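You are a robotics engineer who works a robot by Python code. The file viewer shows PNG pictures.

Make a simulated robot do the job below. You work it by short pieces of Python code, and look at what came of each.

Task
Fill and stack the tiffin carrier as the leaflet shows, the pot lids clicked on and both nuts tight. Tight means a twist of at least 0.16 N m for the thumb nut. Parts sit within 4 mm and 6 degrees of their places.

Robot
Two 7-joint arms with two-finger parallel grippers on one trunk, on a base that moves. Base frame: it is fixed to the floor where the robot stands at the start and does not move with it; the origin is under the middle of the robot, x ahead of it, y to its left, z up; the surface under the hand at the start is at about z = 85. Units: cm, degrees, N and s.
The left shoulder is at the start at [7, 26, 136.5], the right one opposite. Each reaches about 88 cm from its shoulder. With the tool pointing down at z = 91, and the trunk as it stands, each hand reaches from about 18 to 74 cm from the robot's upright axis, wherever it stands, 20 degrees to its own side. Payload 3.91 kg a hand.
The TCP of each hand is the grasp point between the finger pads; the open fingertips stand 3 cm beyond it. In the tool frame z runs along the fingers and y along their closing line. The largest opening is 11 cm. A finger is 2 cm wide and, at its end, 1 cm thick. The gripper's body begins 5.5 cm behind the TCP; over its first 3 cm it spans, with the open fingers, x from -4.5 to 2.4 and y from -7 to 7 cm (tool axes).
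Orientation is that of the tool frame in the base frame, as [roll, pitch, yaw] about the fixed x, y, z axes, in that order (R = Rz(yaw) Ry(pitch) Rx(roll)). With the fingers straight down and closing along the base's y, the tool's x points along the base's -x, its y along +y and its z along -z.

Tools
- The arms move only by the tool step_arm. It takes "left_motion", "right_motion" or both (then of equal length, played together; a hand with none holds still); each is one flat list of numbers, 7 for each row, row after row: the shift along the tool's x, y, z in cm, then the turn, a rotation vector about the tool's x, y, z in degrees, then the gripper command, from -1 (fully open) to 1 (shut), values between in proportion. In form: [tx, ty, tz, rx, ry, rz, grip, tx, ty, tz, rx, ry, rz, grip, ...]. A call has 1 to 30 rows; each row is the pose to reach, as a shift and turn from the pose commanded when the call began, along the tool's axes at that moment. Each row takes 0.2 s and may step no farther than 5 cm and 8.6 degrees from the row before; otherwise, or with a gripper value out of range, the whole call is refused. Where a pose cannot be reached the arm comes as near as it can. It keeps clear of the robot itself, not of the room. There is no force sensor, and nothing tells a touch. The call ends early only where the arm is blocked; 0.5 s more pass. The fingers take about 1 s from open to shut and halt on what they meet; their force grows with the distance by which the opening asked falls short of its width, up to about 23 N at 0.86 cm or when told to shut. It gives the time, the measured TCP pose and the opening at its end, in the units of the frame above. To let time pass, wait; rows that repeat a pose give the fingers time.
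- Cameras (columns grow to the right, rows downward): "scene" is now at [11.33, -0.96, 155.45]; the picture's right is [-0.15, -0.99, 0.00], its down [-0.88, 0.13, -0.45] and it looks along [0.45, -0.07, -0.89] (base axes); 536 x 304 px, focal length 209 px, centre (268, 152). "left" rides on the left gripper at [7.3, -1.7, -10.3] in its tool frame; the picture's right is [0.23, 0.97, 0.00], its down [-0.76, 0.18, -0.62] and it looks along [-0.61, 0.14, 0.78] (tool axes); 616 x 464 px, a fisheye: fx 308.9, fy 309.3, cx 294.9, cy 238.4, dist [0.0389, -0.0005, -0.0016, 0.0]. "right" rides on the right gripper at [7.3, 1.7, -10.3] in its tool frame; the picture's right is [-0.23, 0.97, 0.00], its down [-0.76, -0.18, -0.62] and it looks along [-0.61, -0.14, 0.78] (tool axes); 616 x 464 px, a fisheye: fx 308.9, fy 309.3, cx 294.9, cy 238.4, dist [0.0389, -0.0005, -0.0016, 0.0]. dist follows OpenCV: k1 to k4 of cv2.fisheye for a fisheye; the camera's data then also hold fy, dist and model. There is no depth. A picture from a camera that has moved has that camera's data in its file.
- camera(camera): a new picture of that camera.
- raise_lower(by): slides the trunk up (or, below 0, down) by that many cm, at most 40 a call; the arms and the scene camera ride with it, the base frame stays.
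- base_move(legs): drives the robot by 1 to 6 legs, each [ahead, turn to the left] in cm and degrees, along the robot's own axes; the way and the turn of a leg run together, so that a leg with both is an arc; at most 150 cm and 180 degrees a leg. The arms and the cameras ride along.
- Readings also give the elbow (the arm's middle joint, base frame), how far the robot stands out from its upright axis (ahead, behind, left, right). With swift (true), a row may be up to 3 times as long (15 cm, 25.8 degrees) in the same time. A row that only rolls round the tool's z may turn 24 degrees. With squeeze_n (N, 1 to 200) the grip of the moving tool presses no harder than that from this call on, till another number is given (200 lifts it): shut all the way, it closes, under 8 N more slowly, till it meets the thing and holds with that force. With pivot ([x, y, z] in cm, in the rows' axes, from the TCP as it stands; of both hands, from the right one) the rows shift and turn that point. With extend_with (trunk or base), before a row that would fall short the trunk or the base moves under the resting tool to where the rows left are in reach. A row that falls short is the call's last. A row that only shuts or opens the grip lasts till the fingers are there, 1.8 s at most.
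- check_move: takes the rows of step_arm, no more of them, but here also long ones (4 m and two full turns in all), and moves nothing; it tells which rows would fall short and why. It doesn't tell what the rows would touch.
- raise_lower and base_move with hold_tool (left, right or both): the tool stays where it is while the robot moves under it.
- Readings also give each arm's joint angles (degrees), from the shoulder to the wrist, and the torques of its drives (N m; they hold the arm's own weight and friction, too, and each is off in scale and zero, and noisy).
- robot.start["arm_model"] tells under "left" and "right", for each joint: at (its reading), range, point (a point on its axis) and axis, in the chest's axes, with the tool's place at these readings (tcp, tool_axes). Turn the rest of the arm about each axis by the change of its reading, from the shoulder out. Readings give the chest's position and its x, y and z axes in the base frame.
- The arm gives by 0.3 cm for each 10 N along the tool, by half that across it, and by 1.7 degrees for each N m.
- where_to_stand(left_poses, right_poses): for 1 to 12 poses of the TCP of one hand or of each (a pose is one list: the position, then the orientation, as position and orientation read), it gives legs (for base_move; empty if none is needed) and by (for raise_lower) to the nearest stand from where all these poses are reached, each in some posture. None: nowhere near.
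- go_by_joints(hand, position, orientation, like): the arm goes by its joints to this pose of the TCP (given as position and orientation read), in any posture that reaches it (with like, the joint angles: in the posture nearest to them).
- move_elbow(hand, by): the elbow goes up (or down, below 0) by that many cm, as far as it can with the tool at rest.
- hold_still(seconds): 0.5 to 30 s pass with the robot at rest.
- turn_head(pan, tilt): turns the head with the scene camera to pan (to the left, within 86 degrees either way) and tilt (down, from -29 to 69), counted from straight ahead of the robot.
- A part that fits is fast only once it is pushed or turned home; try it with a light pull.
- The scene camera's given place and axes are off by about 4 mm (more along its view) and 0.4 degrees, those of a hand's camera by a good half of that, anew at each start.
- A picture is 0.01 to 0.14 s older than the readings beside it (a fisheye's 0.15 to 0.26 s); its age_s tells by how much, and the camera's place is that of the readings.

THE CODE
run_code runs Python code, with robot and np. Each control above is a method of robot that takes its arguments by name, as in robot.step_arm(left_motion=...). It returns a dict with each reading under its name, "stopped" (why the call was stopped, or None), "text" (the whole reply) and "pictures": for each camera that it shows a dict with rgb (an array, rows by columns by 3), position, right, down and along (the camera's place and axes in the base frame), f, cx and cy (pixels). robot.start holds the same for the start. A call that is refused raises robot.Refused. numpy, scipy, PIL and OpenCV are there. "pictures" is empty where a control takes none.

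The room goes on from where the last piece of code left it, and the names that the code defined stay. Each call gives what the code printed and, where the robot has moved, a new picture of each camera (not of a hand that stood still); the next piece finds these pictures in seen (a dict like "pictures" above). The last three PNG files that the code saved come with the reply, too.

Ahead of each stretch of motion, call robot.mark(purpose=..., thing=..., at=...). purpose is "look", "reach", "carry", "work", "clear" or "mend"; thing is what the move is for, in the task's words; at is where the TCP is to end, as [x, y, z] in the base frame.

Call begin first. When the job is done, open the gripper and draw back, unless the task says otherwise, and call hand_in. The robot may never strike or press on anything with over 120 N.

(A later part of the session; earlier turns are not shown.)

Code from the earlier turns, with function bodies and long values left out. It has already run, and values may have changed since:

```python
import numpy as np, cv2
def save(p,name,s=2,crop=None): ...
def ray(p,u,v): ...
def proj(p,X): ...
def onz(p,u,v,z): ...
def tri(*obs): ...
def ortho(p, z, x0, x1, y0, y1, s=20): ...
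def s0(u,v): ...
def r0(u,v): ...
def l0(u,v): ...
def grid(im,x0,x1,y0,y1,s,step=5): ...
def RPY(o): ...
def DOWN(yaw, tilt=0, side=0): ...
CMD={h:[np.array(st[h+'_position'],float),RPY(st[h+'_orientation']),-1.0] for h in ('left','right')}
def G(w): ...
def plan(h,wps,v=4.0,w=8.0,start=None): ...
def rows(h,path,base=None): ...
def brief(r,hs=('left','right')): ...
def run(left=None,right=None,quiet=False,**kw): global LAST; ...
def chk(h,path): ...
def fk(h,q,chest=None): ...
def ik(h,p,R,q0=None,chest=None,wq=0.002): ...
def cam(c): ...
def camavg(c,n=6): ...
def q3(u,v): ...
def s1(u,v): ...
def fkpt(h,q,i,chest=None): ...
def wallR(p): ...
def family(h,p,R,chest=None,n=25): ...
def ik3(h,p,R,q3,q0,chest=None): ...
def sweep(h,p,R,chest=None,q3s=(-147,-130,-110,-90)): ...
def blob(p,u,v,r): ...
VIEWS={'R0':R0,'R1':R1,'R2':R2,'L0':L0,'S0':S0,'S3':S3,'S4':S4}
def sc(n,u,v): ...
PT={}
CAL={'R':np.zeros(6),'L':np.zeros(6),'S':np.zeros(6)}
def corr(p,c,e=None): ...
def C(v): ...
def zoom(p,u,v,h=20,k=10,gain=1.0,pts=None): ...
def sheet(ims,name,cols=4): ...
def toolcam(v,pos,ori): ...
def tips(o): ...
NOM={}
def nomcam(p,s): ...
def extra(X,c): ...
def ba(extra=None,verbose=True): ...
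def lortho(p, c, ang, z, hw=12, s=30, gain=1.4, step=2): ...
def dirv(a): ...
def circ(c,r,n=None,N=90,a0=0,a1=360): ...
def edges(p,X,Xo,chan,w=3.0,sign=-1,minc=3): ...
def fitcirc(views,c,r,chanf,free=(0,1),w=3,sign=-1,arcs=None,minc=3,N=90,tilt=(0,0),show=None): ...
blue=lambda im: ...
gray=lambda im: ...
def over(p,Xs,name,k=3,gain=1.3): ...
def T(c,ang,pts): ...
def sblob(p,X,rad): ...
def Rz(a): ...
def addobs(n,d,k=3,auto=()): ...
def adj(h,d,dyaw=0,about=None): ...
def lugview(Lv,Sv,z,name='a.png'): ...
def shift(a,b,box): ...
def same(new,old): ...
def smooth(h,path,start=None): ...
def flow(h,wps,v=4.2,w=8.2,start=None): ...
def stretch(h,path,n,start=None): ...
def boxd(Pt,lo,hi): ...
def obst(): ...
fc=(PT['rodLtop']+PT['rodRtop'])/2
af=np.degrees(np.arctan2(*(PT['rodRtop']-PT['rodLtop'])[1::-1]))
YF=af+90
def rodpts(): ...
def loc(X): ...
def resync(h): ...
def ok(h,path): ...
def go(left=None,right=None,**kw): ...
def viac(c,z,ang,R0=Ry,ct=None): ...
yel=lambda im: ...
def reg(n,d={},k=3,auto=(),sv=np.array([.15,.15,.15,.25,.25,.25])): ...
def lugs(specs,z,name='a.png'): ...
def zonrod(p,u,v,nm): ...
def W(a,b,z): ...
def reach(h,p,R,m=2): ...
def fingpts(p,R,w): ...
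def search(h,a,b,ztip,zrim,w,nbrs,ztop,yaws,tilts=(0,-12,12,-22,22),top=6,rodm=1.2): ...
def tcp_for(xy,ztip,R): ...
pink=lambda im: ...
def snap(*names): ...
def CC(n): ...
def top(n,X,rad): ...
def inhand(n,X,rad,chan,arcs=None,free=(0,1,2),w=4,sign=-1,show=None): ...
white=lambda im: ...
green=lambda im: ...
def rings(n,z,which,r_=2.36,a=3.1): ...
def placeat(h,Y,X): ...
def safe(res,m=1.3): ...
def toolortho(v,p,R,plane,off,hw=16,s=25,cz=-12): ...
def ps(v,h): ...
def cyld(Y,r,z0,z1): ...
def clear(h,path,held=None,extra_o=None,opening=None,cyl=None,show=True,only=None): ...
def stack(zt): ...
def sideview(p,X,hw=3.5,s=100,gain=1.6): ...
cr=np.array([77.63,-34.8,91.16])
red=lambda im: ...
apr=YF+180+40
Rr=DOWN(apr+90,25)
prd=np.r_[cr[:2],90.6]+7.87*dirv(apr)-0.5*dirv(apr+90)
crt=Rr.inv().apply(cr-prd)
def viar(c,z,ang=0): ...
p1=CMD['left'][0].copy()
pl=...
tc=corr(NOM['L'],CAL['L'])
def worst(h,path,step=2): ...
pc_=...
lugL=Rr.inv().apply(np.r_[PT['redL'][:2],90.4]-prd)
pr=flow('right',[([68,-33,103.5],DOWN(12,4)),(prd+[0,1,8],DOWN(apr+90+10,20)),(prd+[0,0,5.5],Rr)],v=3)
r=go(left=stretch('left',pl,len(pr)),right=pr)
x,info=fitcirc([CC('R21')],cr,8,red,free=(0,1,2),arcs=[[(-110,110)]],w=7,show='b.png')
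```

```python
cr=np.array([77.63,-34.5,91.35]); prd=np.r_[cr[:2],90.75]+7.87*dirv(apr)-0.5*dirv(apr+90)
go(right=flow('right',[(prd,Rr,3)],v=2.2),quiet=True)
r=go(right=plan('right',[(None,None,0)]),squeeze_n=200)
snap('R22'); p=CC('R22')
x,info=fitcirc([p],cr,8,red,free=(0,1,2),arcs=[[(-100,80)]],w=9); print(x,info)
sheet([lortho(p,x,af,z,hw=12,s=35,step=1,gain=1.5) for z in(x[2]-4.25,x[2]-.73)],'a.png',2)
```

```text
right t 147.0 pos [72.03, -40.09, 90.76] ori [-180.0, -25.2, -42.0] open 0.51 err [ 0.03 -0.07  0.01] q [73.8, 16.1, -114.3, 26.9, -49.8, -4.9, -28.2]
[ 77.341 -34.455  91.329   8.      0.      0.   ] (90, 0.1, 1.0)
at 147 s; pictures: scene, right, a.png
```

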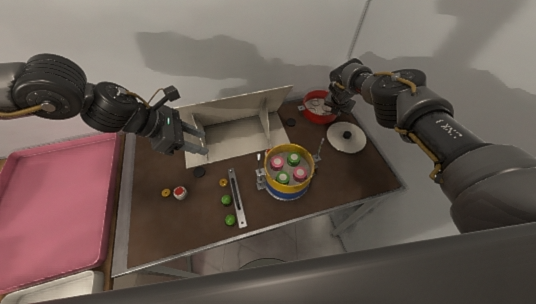

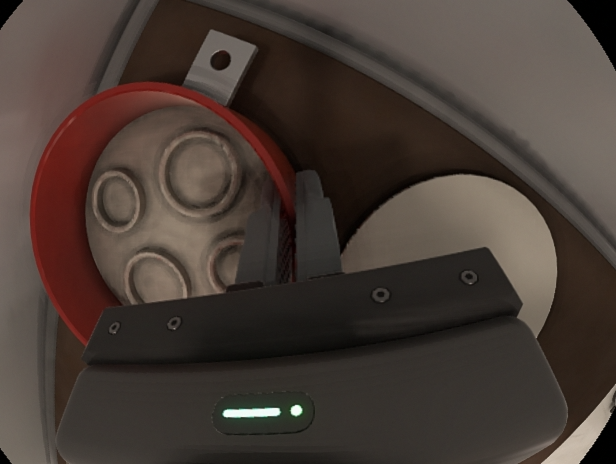

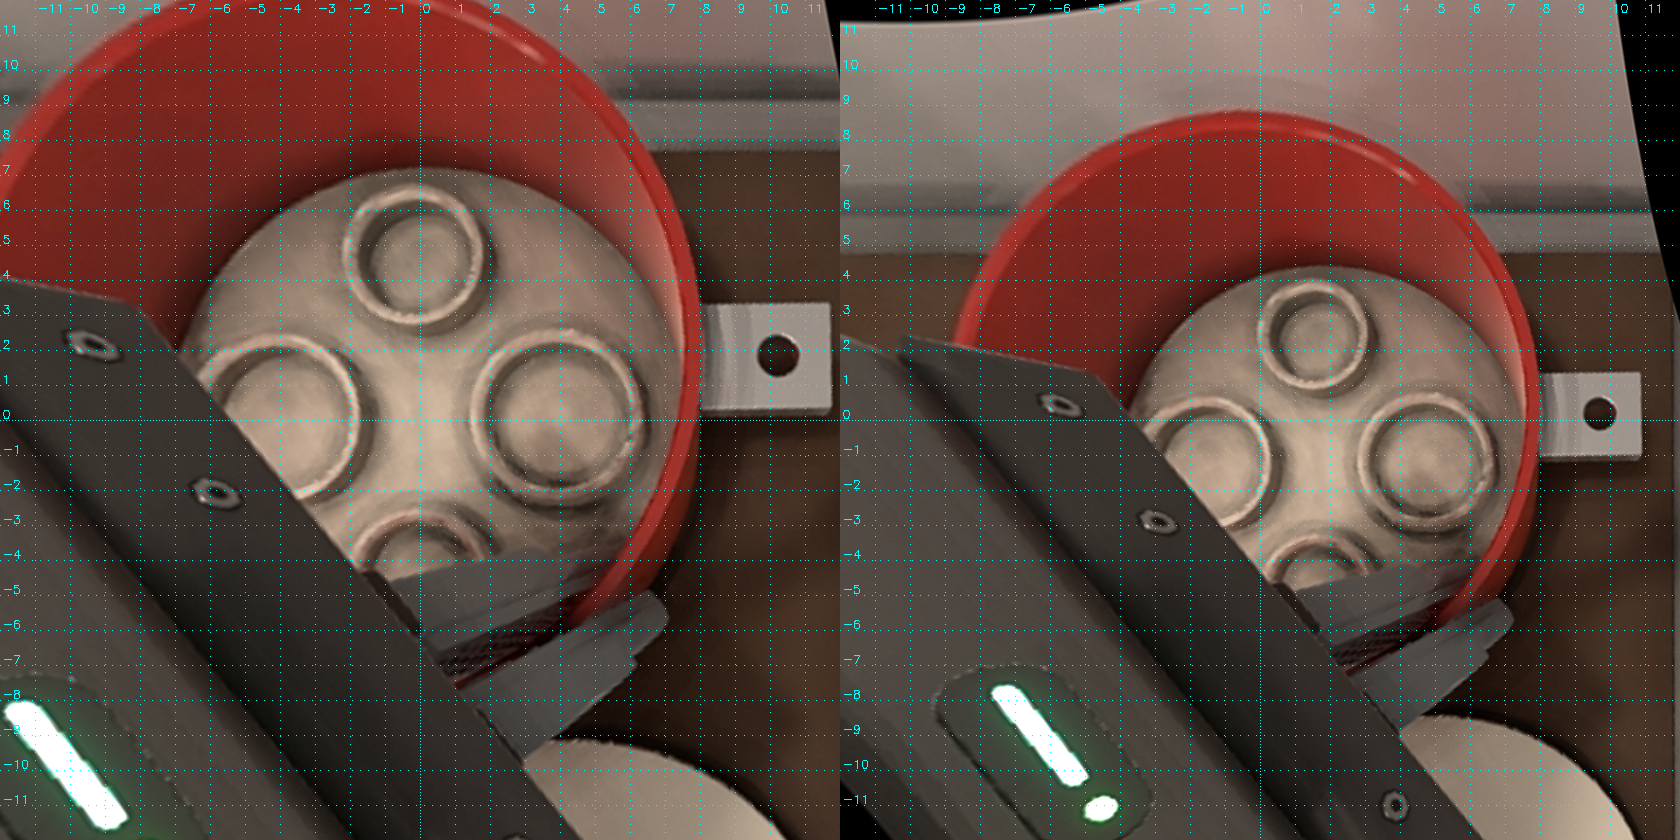

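```python
cr=x[:3]-0.1*dirv(af); crt=Rr.inv().apply(cr-prd)
def viar(c,z,ang=0): return viac(c,z,ang,Rr,crt)
pc_=flow('right',[(prd+[-.2,.1,1.5],Rr,None,1.5),viar(cr+[-1.8,.5,0],96.5),viar([66,-27.5],100,-4),viar([58,-20],106,-6),viar([55,-16.5],113.8,-5),viar([48,-13.5],114.5,-2),viar(fc,113.7,-1.1),viar(fc,109.3,-1.1)+(None,2)],v=3.8)
safe(clear('right',pc_[3:],cyl=(crt,8,5.7),opening=.5,extra_o={'tiers':np.vstack([circ([*fc[:2],97.2],8),circ([*PT['rodRtop'][:2],96.5],1.7)])}),1.2)
robot.mark(purpose="carry", thing="red tier", at=list(viar(fc,102.3,-1.1)[0]))
r=go(right=pc_); snap('R23','L29','S25')
save(VIEWS['R23'],'b.png',3); save(VIEWS['L29'],'c.png',3)
```

```text
right 20 {'rodL': (1.8, 'cyl', 16), 'rodR': (1.8, 'cyl', 13), 'stand': (1.8, 'cyl', 11), 'wallR': (4.4, 'cam', 0), 'wallB': (2.4, 'cyl', 0), 'tiers': (2.0, 'cyl', 8)}
right t 152.3 pos [39.84, -18.42, 108.61] ori [179.7, -25.2, -42.9] open 0.51 err [-0.03  0.02 -0.11] q [113.0, -1.4, -130.4, 137.5, -70.5, -13.8, 84.5]
at 152 s; pictures: scene, right, b.png, c.png
```

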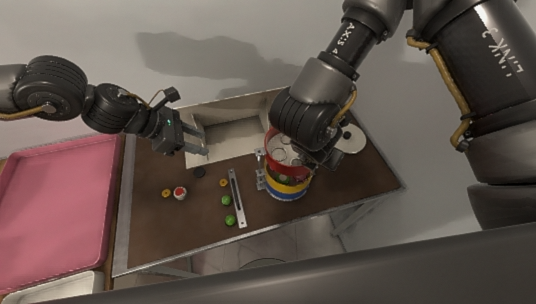

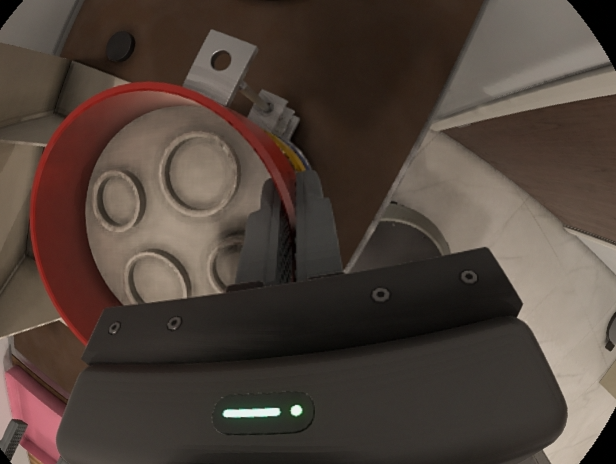

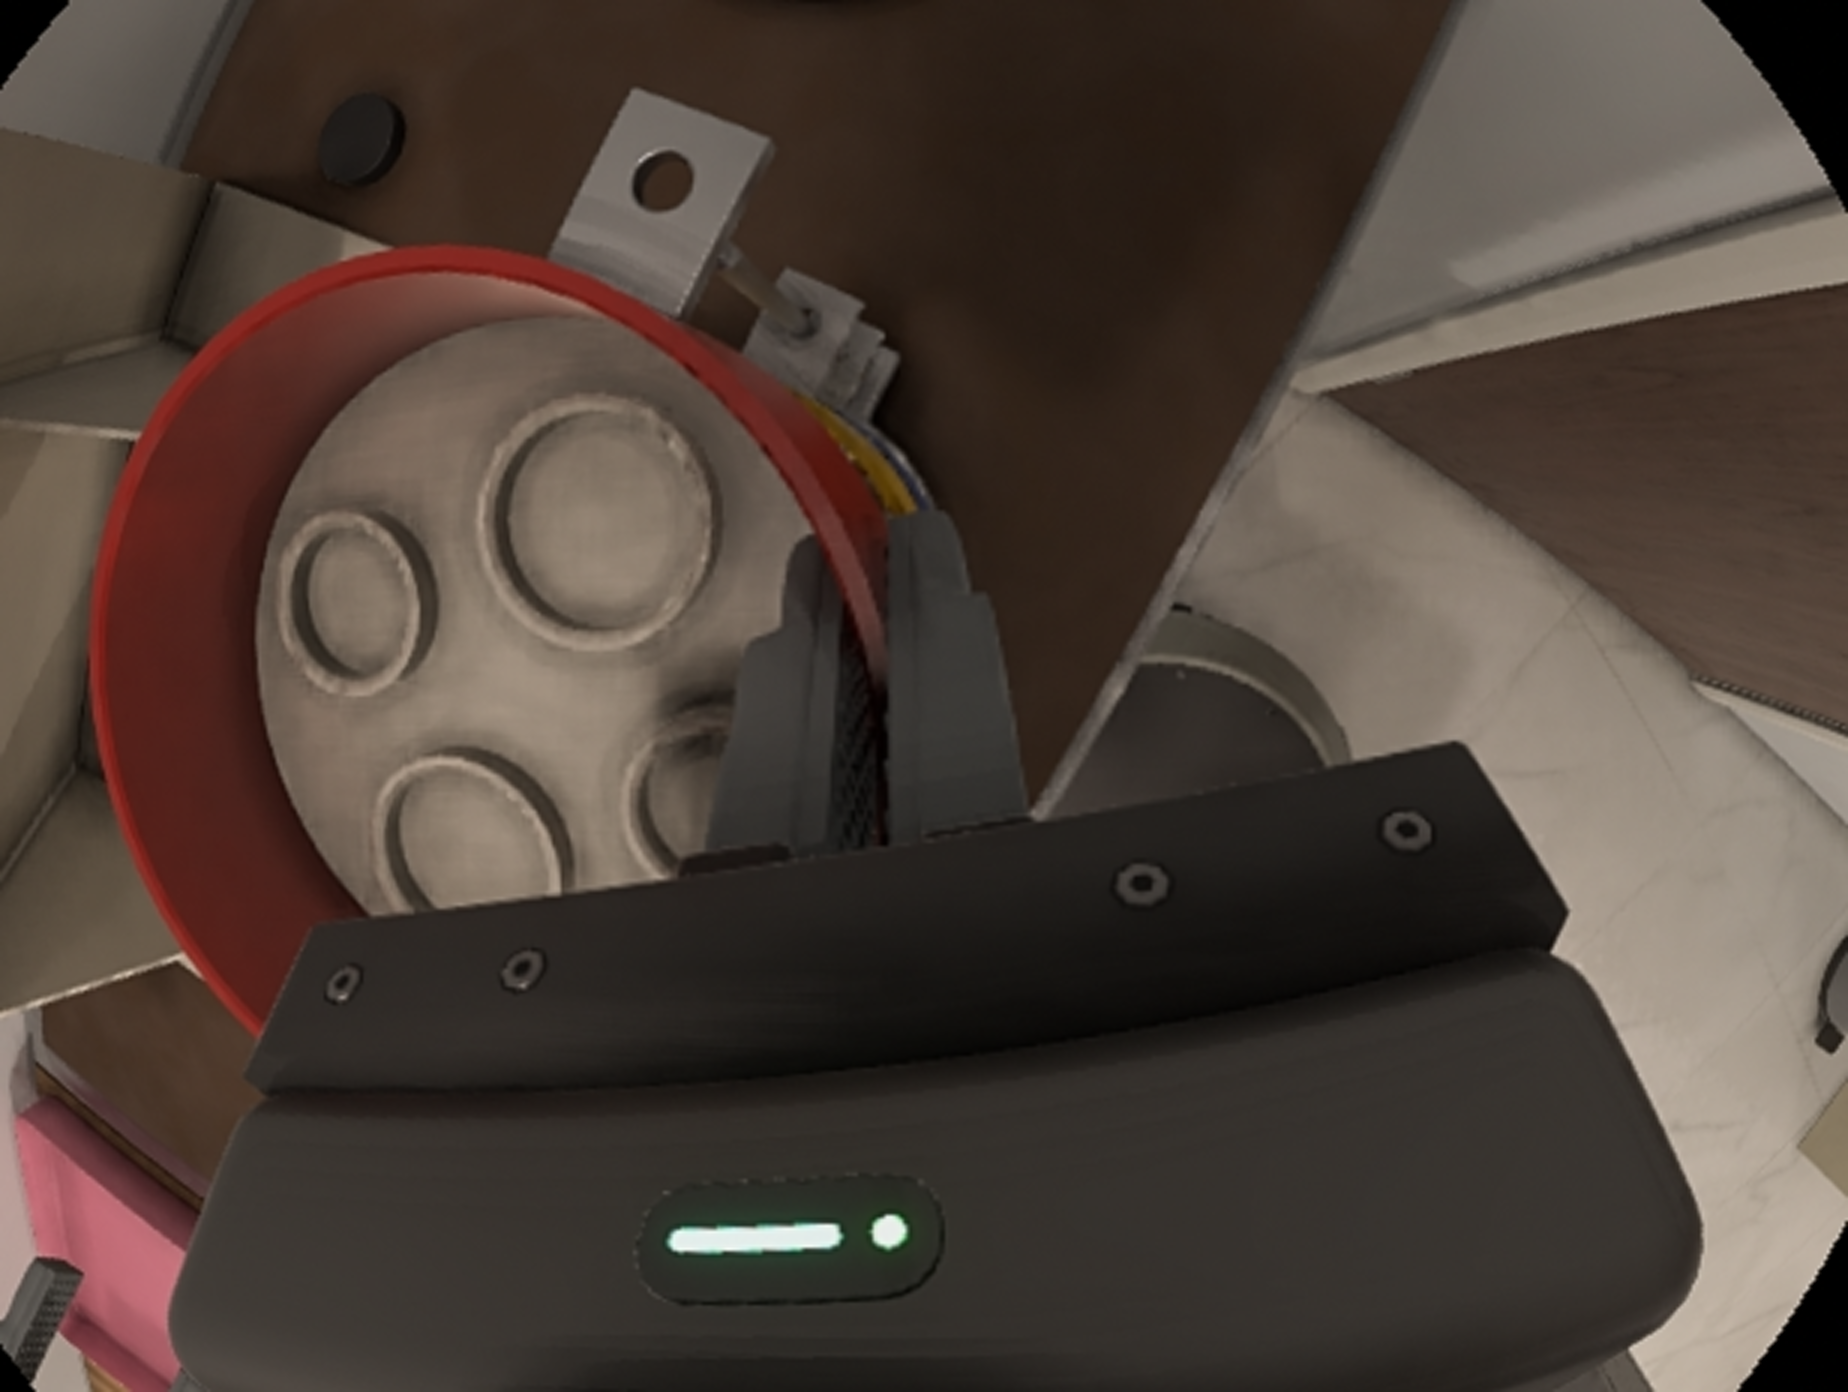

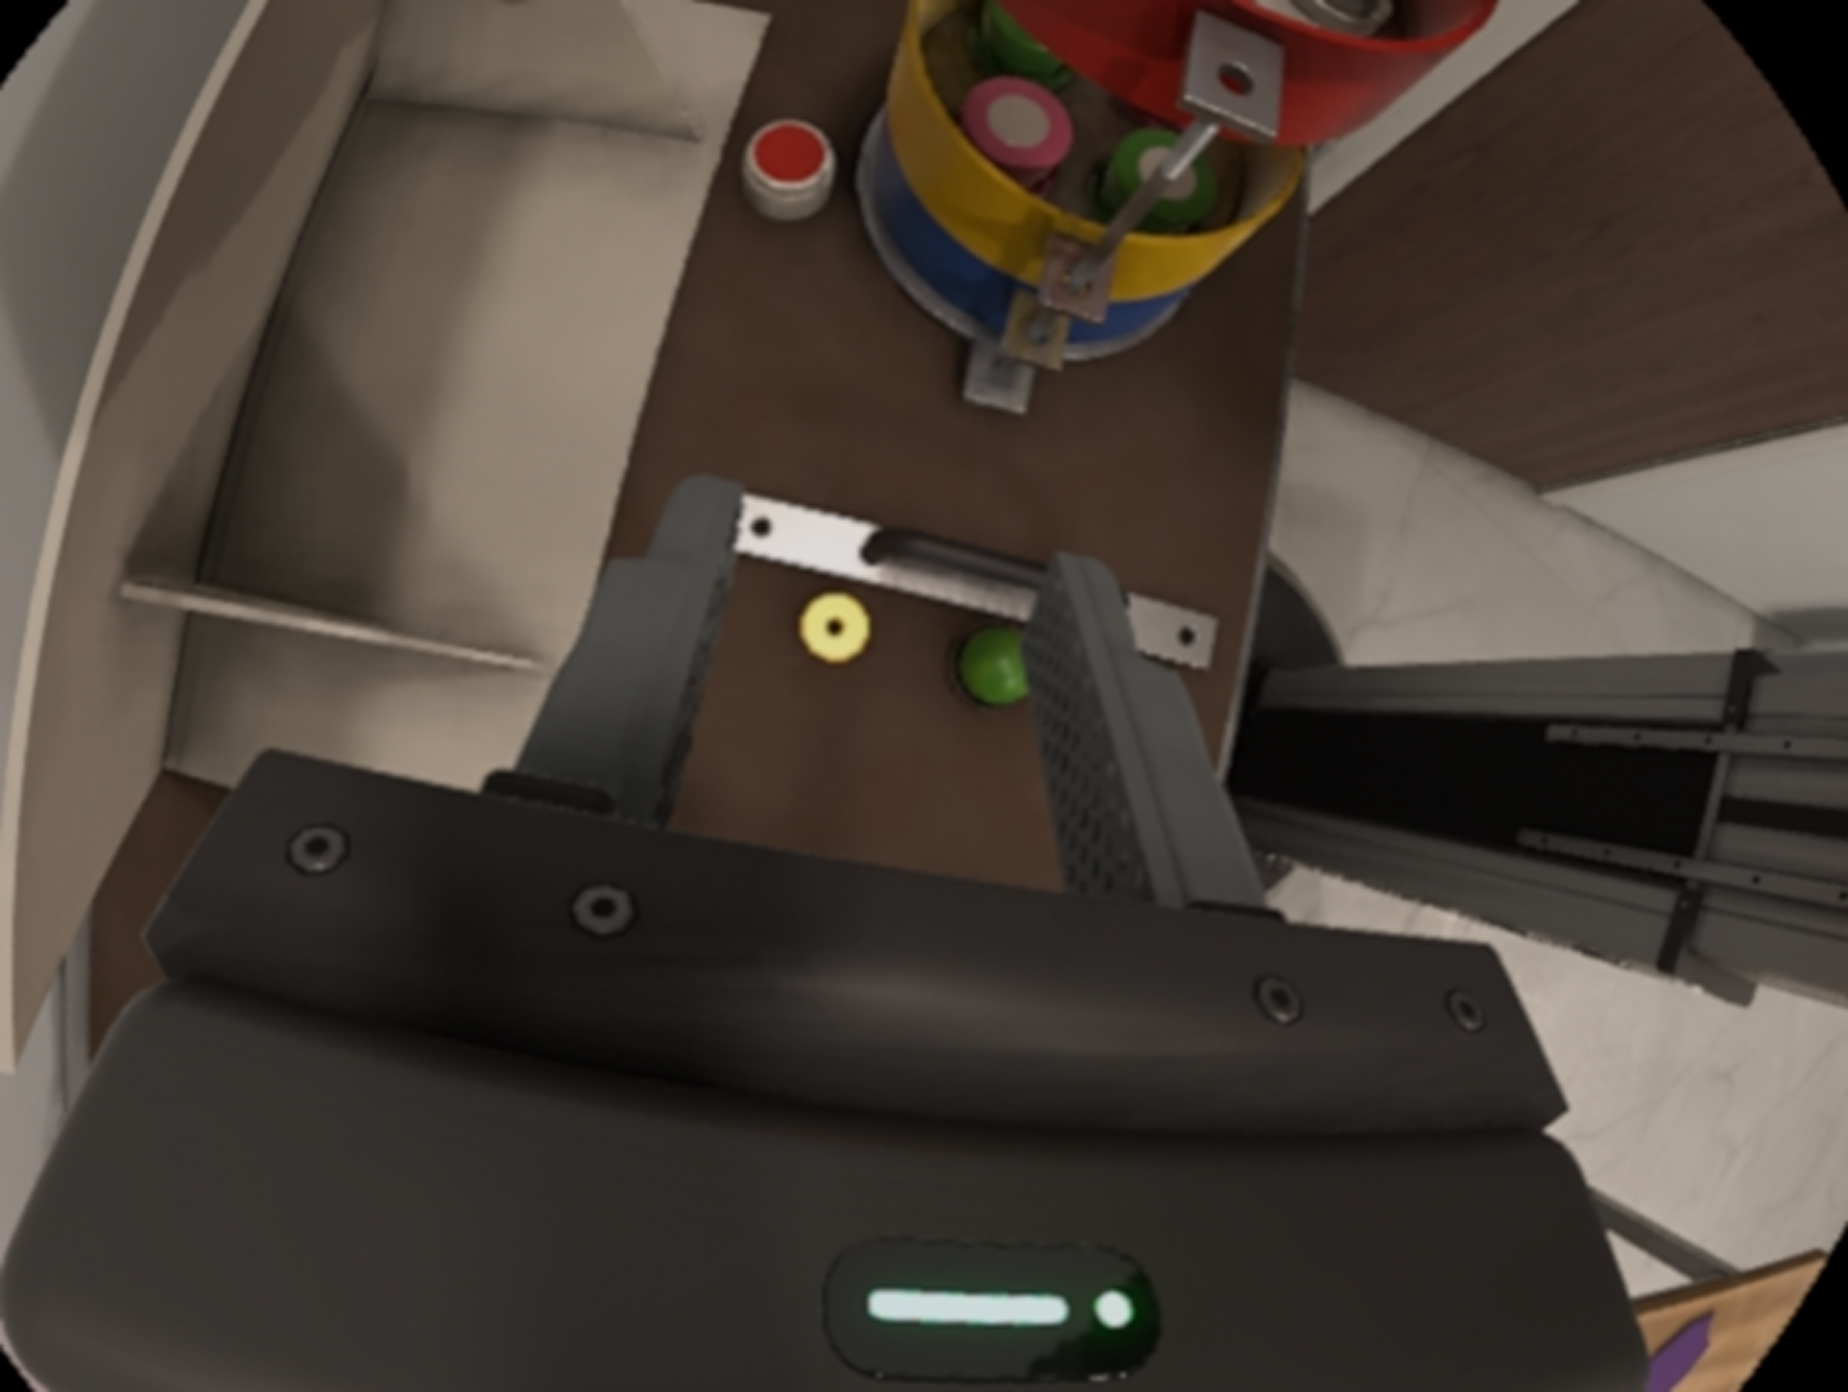

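```python
sheet([zoom(VIEWS['L28'],400,44,h=20,k=12,gain=1.5),zoom(VIEWS['L29'],410,26,h=20,k=12,gain=1.5),zoom(VIEWS['R23'],250,92,h=30,k=8,gain=1.6),zoom(VIEWS['R23'],221,60,h=20,k=12,gain=1.5)],'b.png')
print(shift('L28','L29',(240,150,300,230)))
reg('L28',dict(standFR=(771,14),potR=(789,153),barfar=(761,526),barnear=(1186.5,635),nutA=(834,627),rodLtop=(1212,124)))
same('L29','L28')
reg('S25',auto=['nutA','nutB','barnear','barfar','potL'][:4])
lugs([('L29',20,12,'rodLtop'),('S25',10,24,'rodLtop')],108.55)
over(CC('R23'),[rodpts()],'c.png')
```

```text
(array([0.88, 1.26], dtype=float32), 0.997)
L28 [-0.1  -0.28 -0.12 -0.09 -0.14 -0.12] res [0.2, 0.3, 0.3, 0.9, 0.4, 0.5]
S25 [ 0.   -0.   -0.01 -0.02  0.03  0.03] res [0.1, 0.1, 0.2, 0.2]
at 152 s; pictures: b.png, a.png, c.png
```

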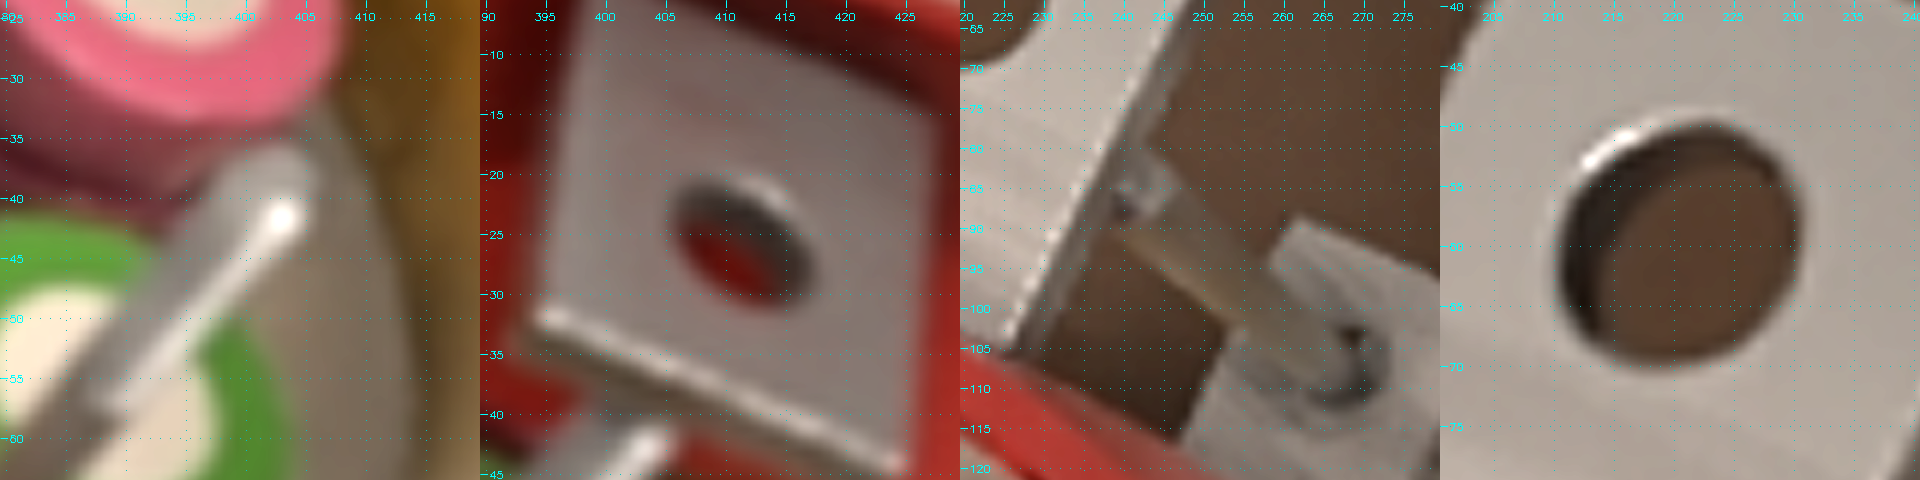

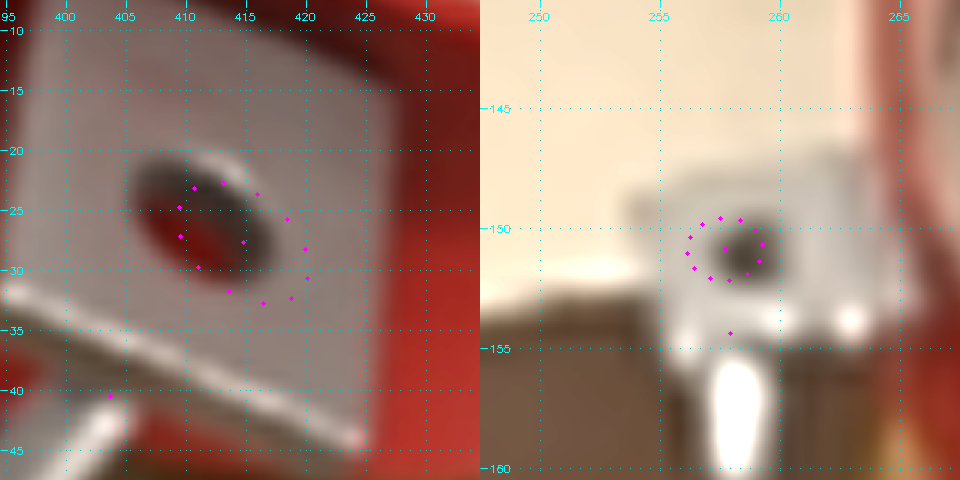

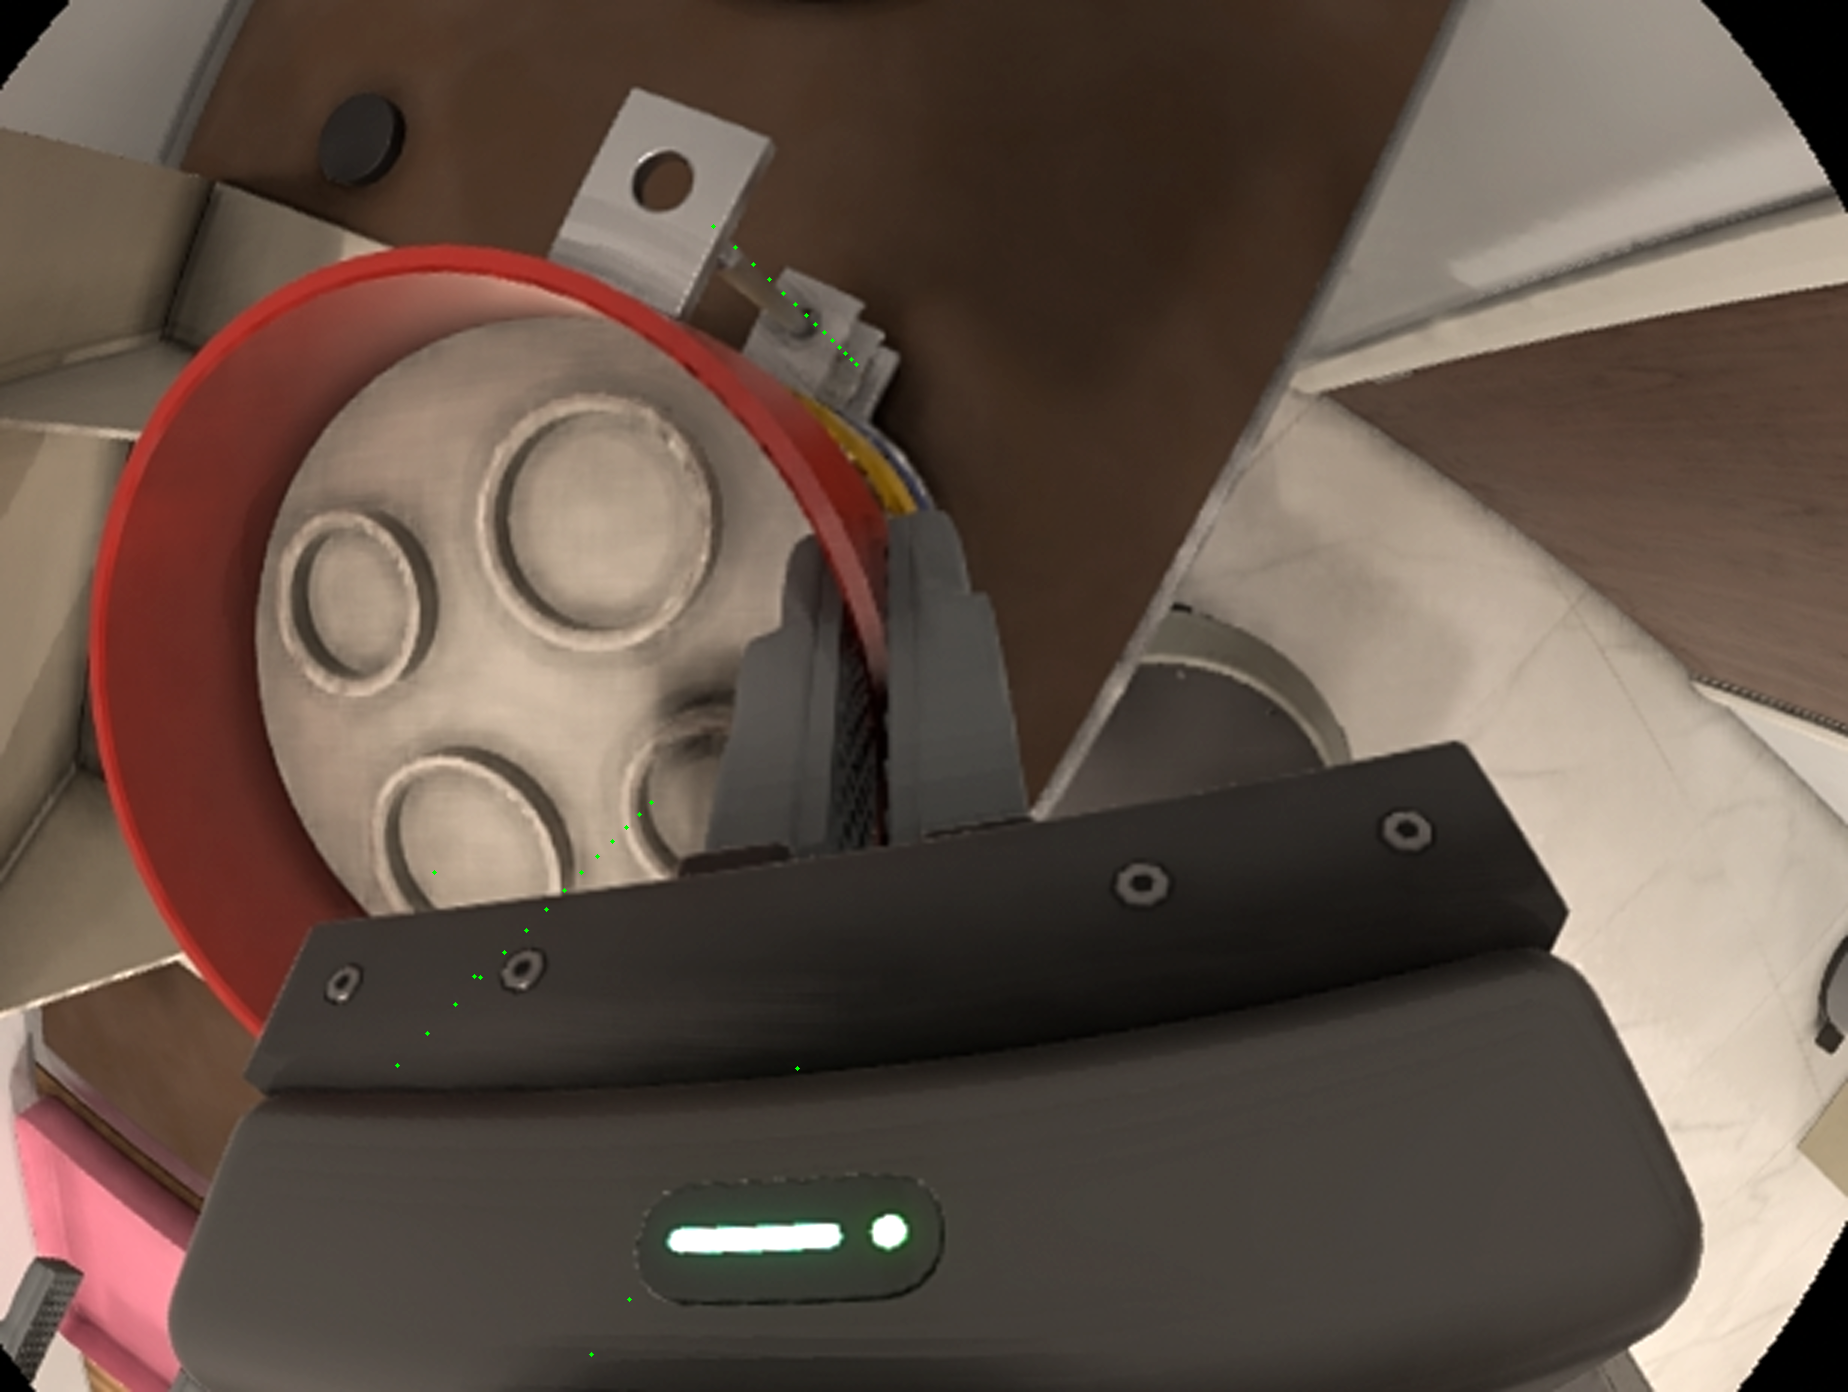

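```python
X,e=tri((C('L29'),411.3,25.7),(C('S25'),258.6,150.9)); print('left',X,e,(X-PT['rodLtop']).round(2), onz(C('S25'),258.15,157.5,105.5)-PT['rodLtop'])
p=CC('R23'); x,info=fitcirc([p],[*fc[:2],109.3],8,red,free=(0,1,2),arcs=[[(-100,80)]],w=9); print(x,info)
h=onz(p,220.3,60,x[2]-.73); print('hole',h)
print('rod',onz(p,264.3,106.8,96.45),onz(p,241.5,84.5,104.9),onz(p,266.5,107,96.45))
print('thread start',zonrod(C('R15'),540/6-.4,1418/6-.4,'rodRtop'))
```

```text
left [ 44.12  -3.42 108.26] [0.03, 0.03] [ 0.18 -0.28  1.48] [-0.23765802  0.01421984 -1.27654423]
[ 45.363 -12.979 109.277   8.      0.      0.   ] (90, 0.1, 1.0)
hole [ 46.66842322 -22.60748826 108.547     ]
rod [ 46.94625396 -22.31841632  96.45      ] [ 46.53132384 -22.37816597 104.9       ] [ 46.78426903 -22.40210636  96.45      ]
thread start (array([ 46.7 , -22.58, 104.03]), array([0.01, 0.05]))
at 152 s; pictures: none, as the robot has not moved
```

```python
p1,R1_=adj('right',[-.055,.245,-.7],.7,[*fc[:2],108])
go(right=plan('right',[(p1,R1_)],v=.5))
snap('R24','L30','S26'); same('L30','L29'); print(shift('L29','L30',(240,150,300,230)))
reg('S26',auto=['nutA','nutB','barnear','barfar'])
lugs([('L30',20,12,'rodLtop'),('S26',10,24,'rodLtop')],107.6)
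sheet([zoom(VIEWS['R24'],240,82,h=40,k=10,gain=1.6)],'b.png',1)
```

```text
right t 153.0 pos [39.86, -18.28, 107.88] ori [-179.9, -25.3, -42.6] open 0.51 err [-0.03 -0.01 -0.14] q [111.7, -2.0, -131.0, 137.0, -70.8, -15.5, 84.7]
(array([ 0.05, -0.06], dtype=float32), 1.0)
S26 [ 0.    0.    0.   -0.02  0.04  0.02] res [0.1, 0.1, 0.1, 0.1]
at 153 s; pictures: scene, right, a.png, b.png
```

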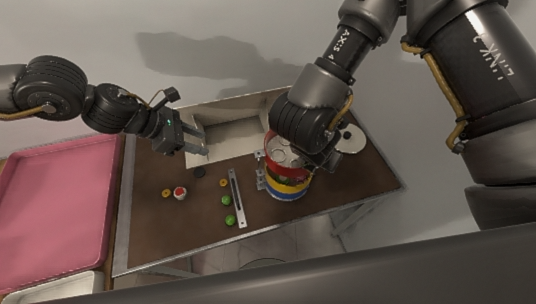

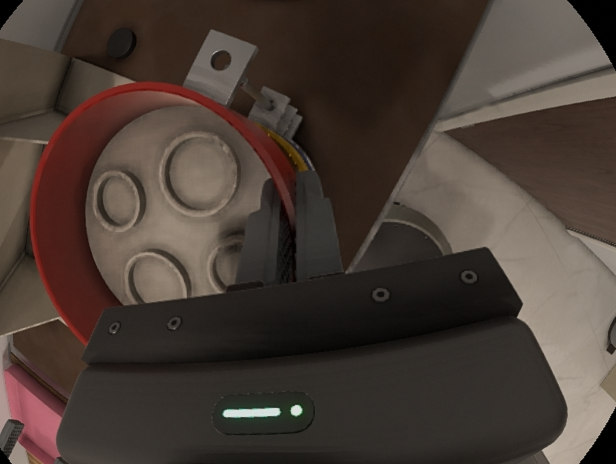

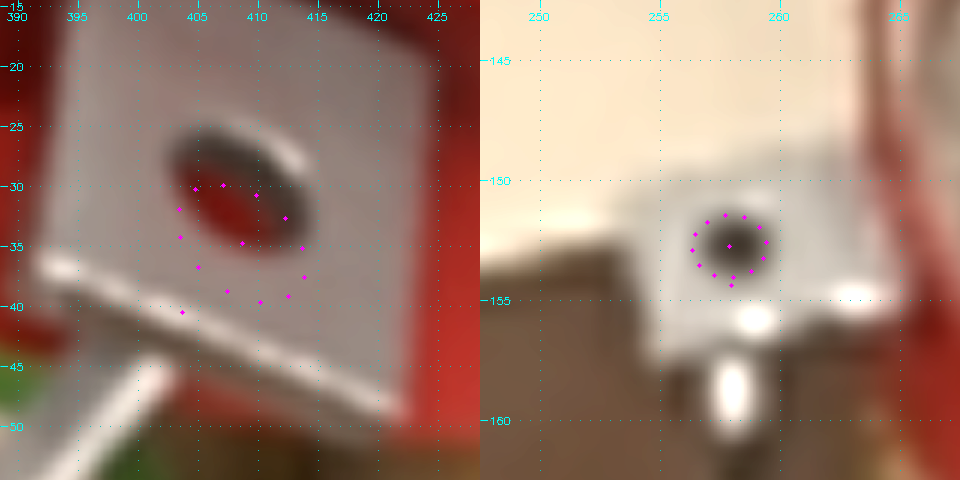

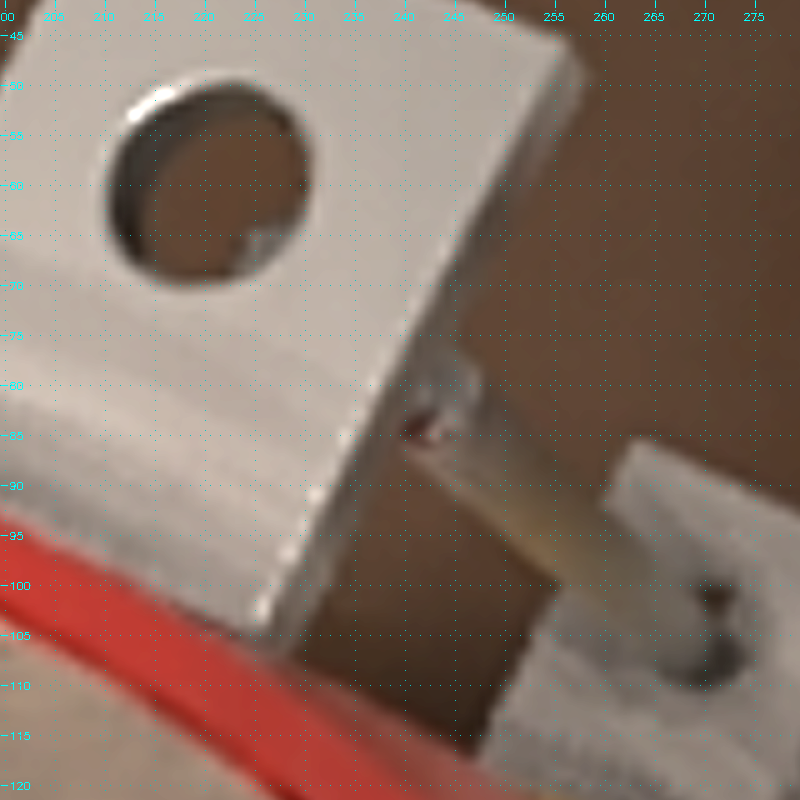

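```python
X,e=tri((C('L30'),408.4,30.1),(C('S26'),258.0,152.5)); print('left',X,e,(X-PT['rodLtop']).round(2))
p=CC('R24'); zh=107.85
h=onz(p,220.4,60,zh); print('hole',h)
print('tip',onz(p,228.7,69.8,zh-.85)-h,'thread',onz(p,242.8,81.8,zh-.85-2.75)-h,'low',onz(p,266.8,104.3,zh-.85-10.33)-h)
```

```text
left [ 44.03  -3.27 107.76] [0.13, 0.13] [ 0.09 -0.13  0.98]
hole [ 46.7265833  -22.34719626 107.85      ]
tip [-0.22897825  0.11695912 -0.85      ] thread [-0.12490818  0.06958719 -3.6       ] low [-1.02924059e-02  5.28536552e-02 -1.11800000e+01]
at 153 s; pictures: none, as the robot has not moved
```

```python
p1,R1_=adj('right',[-.12,.08,-.25])
go(right=plan('right',[(p1,R1_),(p1+[0,0,-2.0],R1_)],v=.6))
snap('R25','L31'); print(shift('R24','R25',(60,110,250,280)))
sheet([zoom(VIEWS['R25'],225,66,h=40,k=8,gain=1.6),zoom(VIEWS['L31'],398,48,h=32,k=10,gain=1.6)],'a.png',2)
```

```text
right t 154.4 pos [39.74, -18.1, 105.62] ori [-179.7, -25.0, -42.7] open 0.51 err [-0.03  0.09 -0.15] q [108.1, -2.7, -132.7, 135.3, -71.1, -18.4, 84.9]
(array([ 0.01, -0.04], dtype=float32), 0.993)
at 154 s; pictures: scene, right, a.png
```

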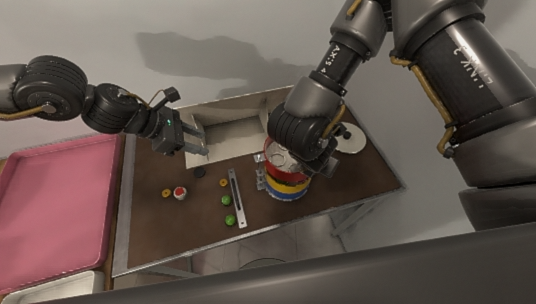

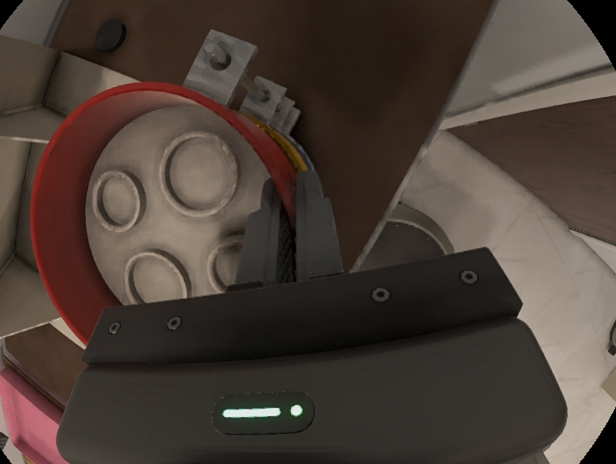

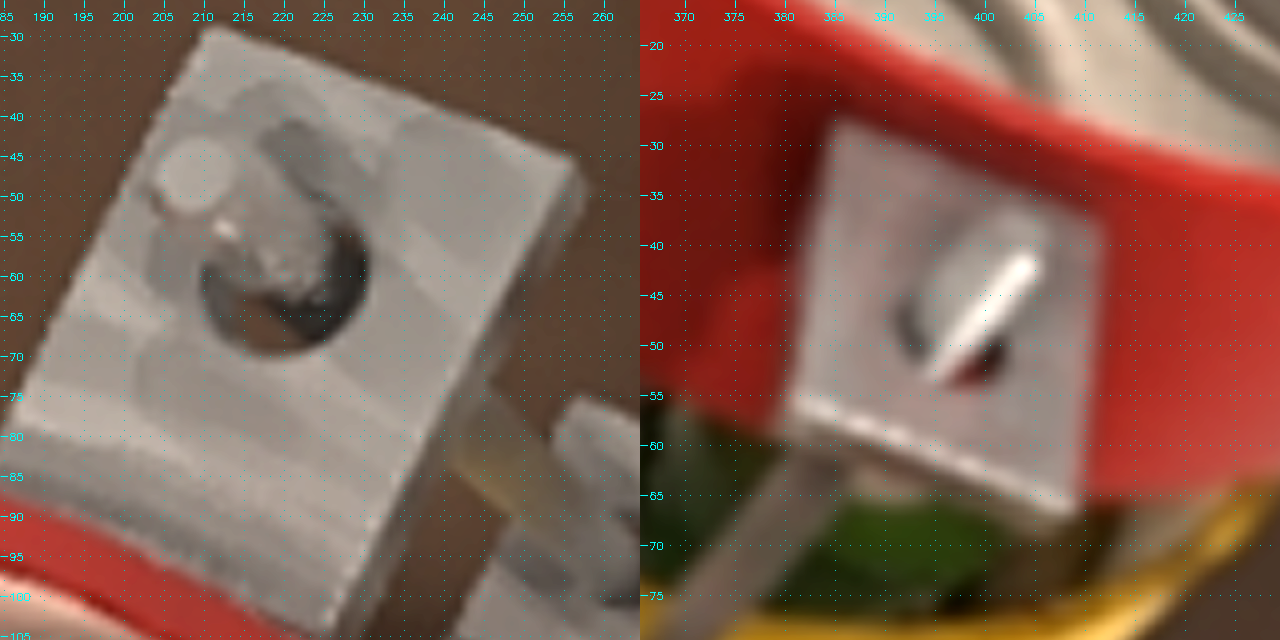

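```python
p1=CMD['right'][0]+[.03,-.17,0]
pr=plan('right',[(p1+[0,0,-2.7],None,None,1.2),(p1+[0,0,-3.95],None,None,.4)]); safe(clear('right',pr))
go(right=pr); snap('R26','L32','S27'); same('L32','L29'); print(shift('R25','R26',(60,110,250,280)),shift('L29','L32',(240,150,300,230)))
sheet([zoom(VIEWS['R26'],235,76,h=40,k=8,gain=1.6),zoom(VIEWS['L32'],368,82,h=40,k=8,gain=1.6)],'a.png',2)
save(VIEWS['L32'],'b.png',6,(260,0,500,150))
```

```text
right 7 {'rodR': (5.8, 'fing', 2)}
right t 156.1 pos [39.86, -18.31, 101.88] ori [-179.5, -24.7, -42.9] open 0.51 err [0.06 0.05 0.06] q [101.9, -2.7, -135.7, 131.2, -71.2, -23.5, 83.3]
(array([-0.85, -0.63], dtype=float32), 0.979) (array([0.01, 0.02], dtype=float32), 1.0)
at 156 s; pictures: scene, right, a.png, b.png
```

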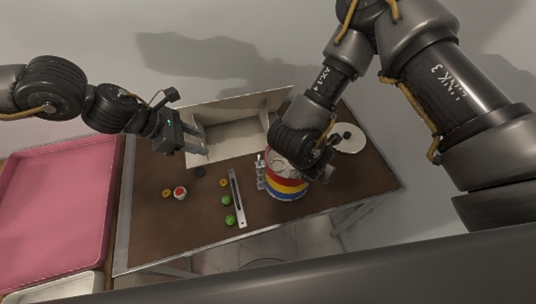

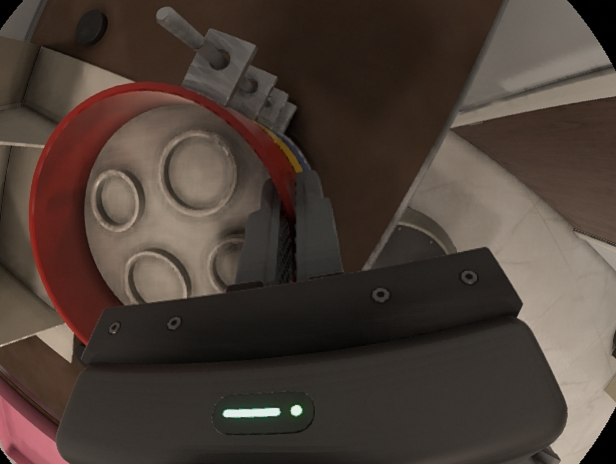

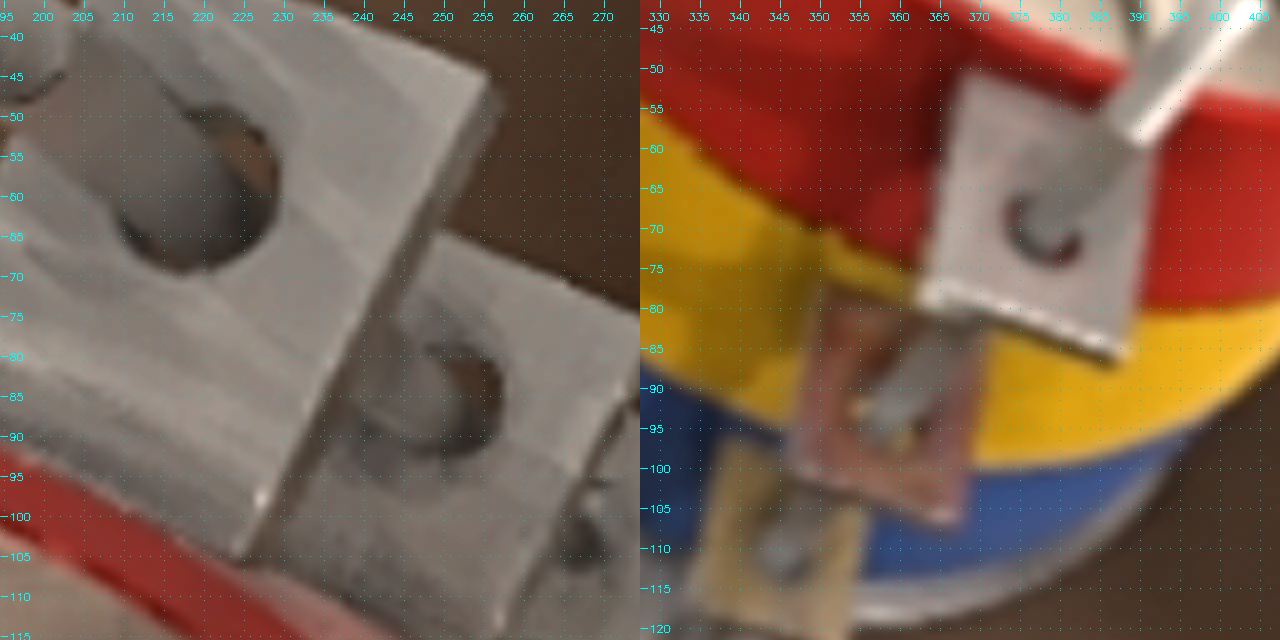

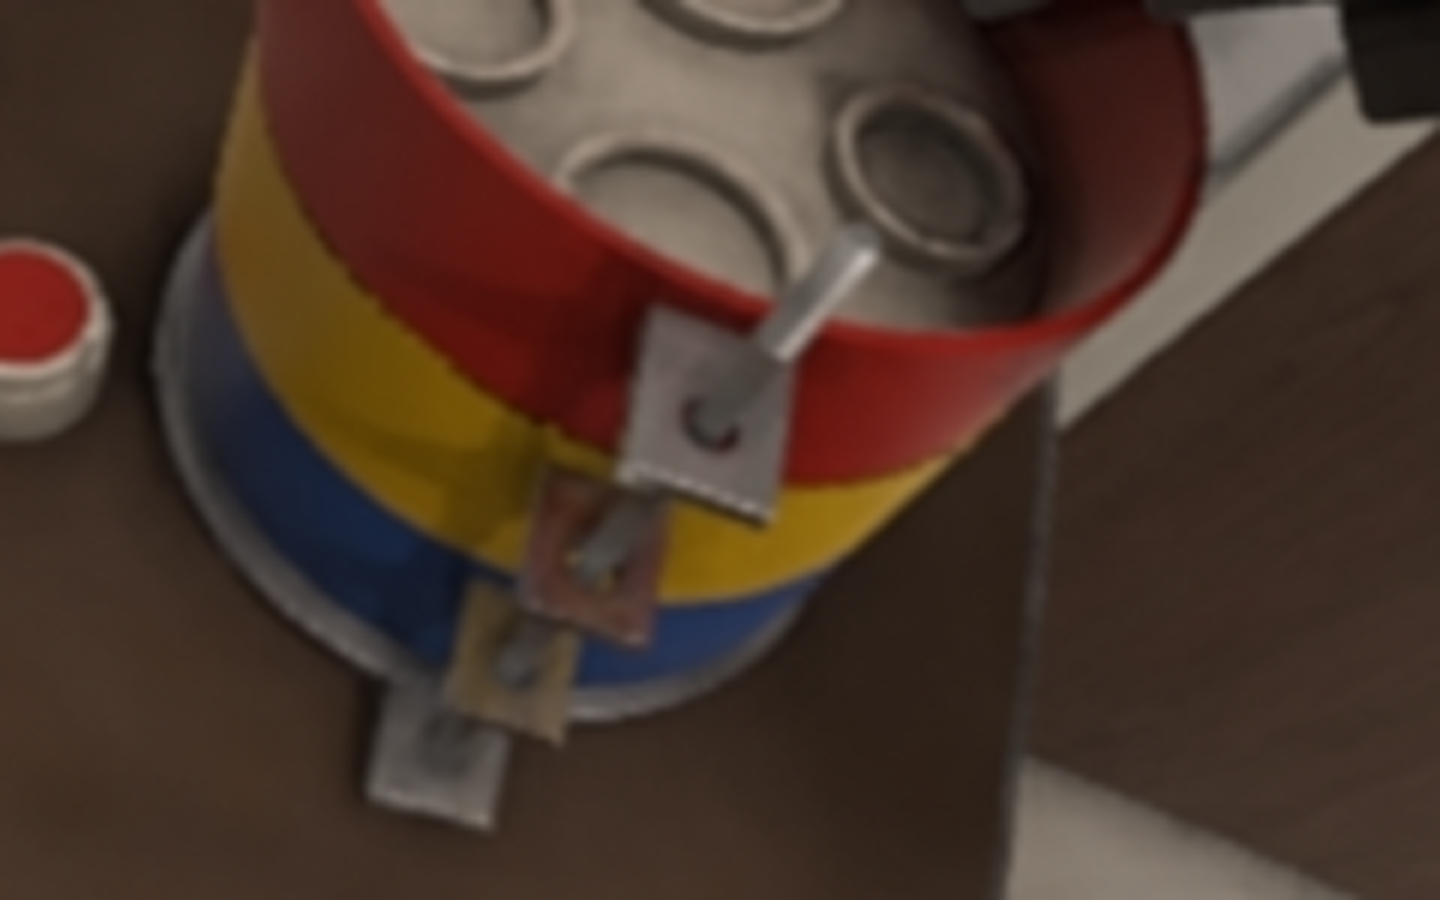

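```python
from PIL import Image
def big(p,k=2,gain=1.2): return np.clip(cv2.resize(p['rgb'],None,fx=k,fy=k,interpolation=cv2.INTER_CUBIC).astype(float)*gain,0,255).astype(np.uint8)
Image.fromarray(big(VIEWS['S27'],3)).save('a.png');Image.fromarray(big(VIEWS['L32'],2)).save('b.png');Image.fromarray(big(VIEWS['R26'],2)).save('c.png')
```

```text
at 156 s; pictures: a.png, b.png, c.png
```

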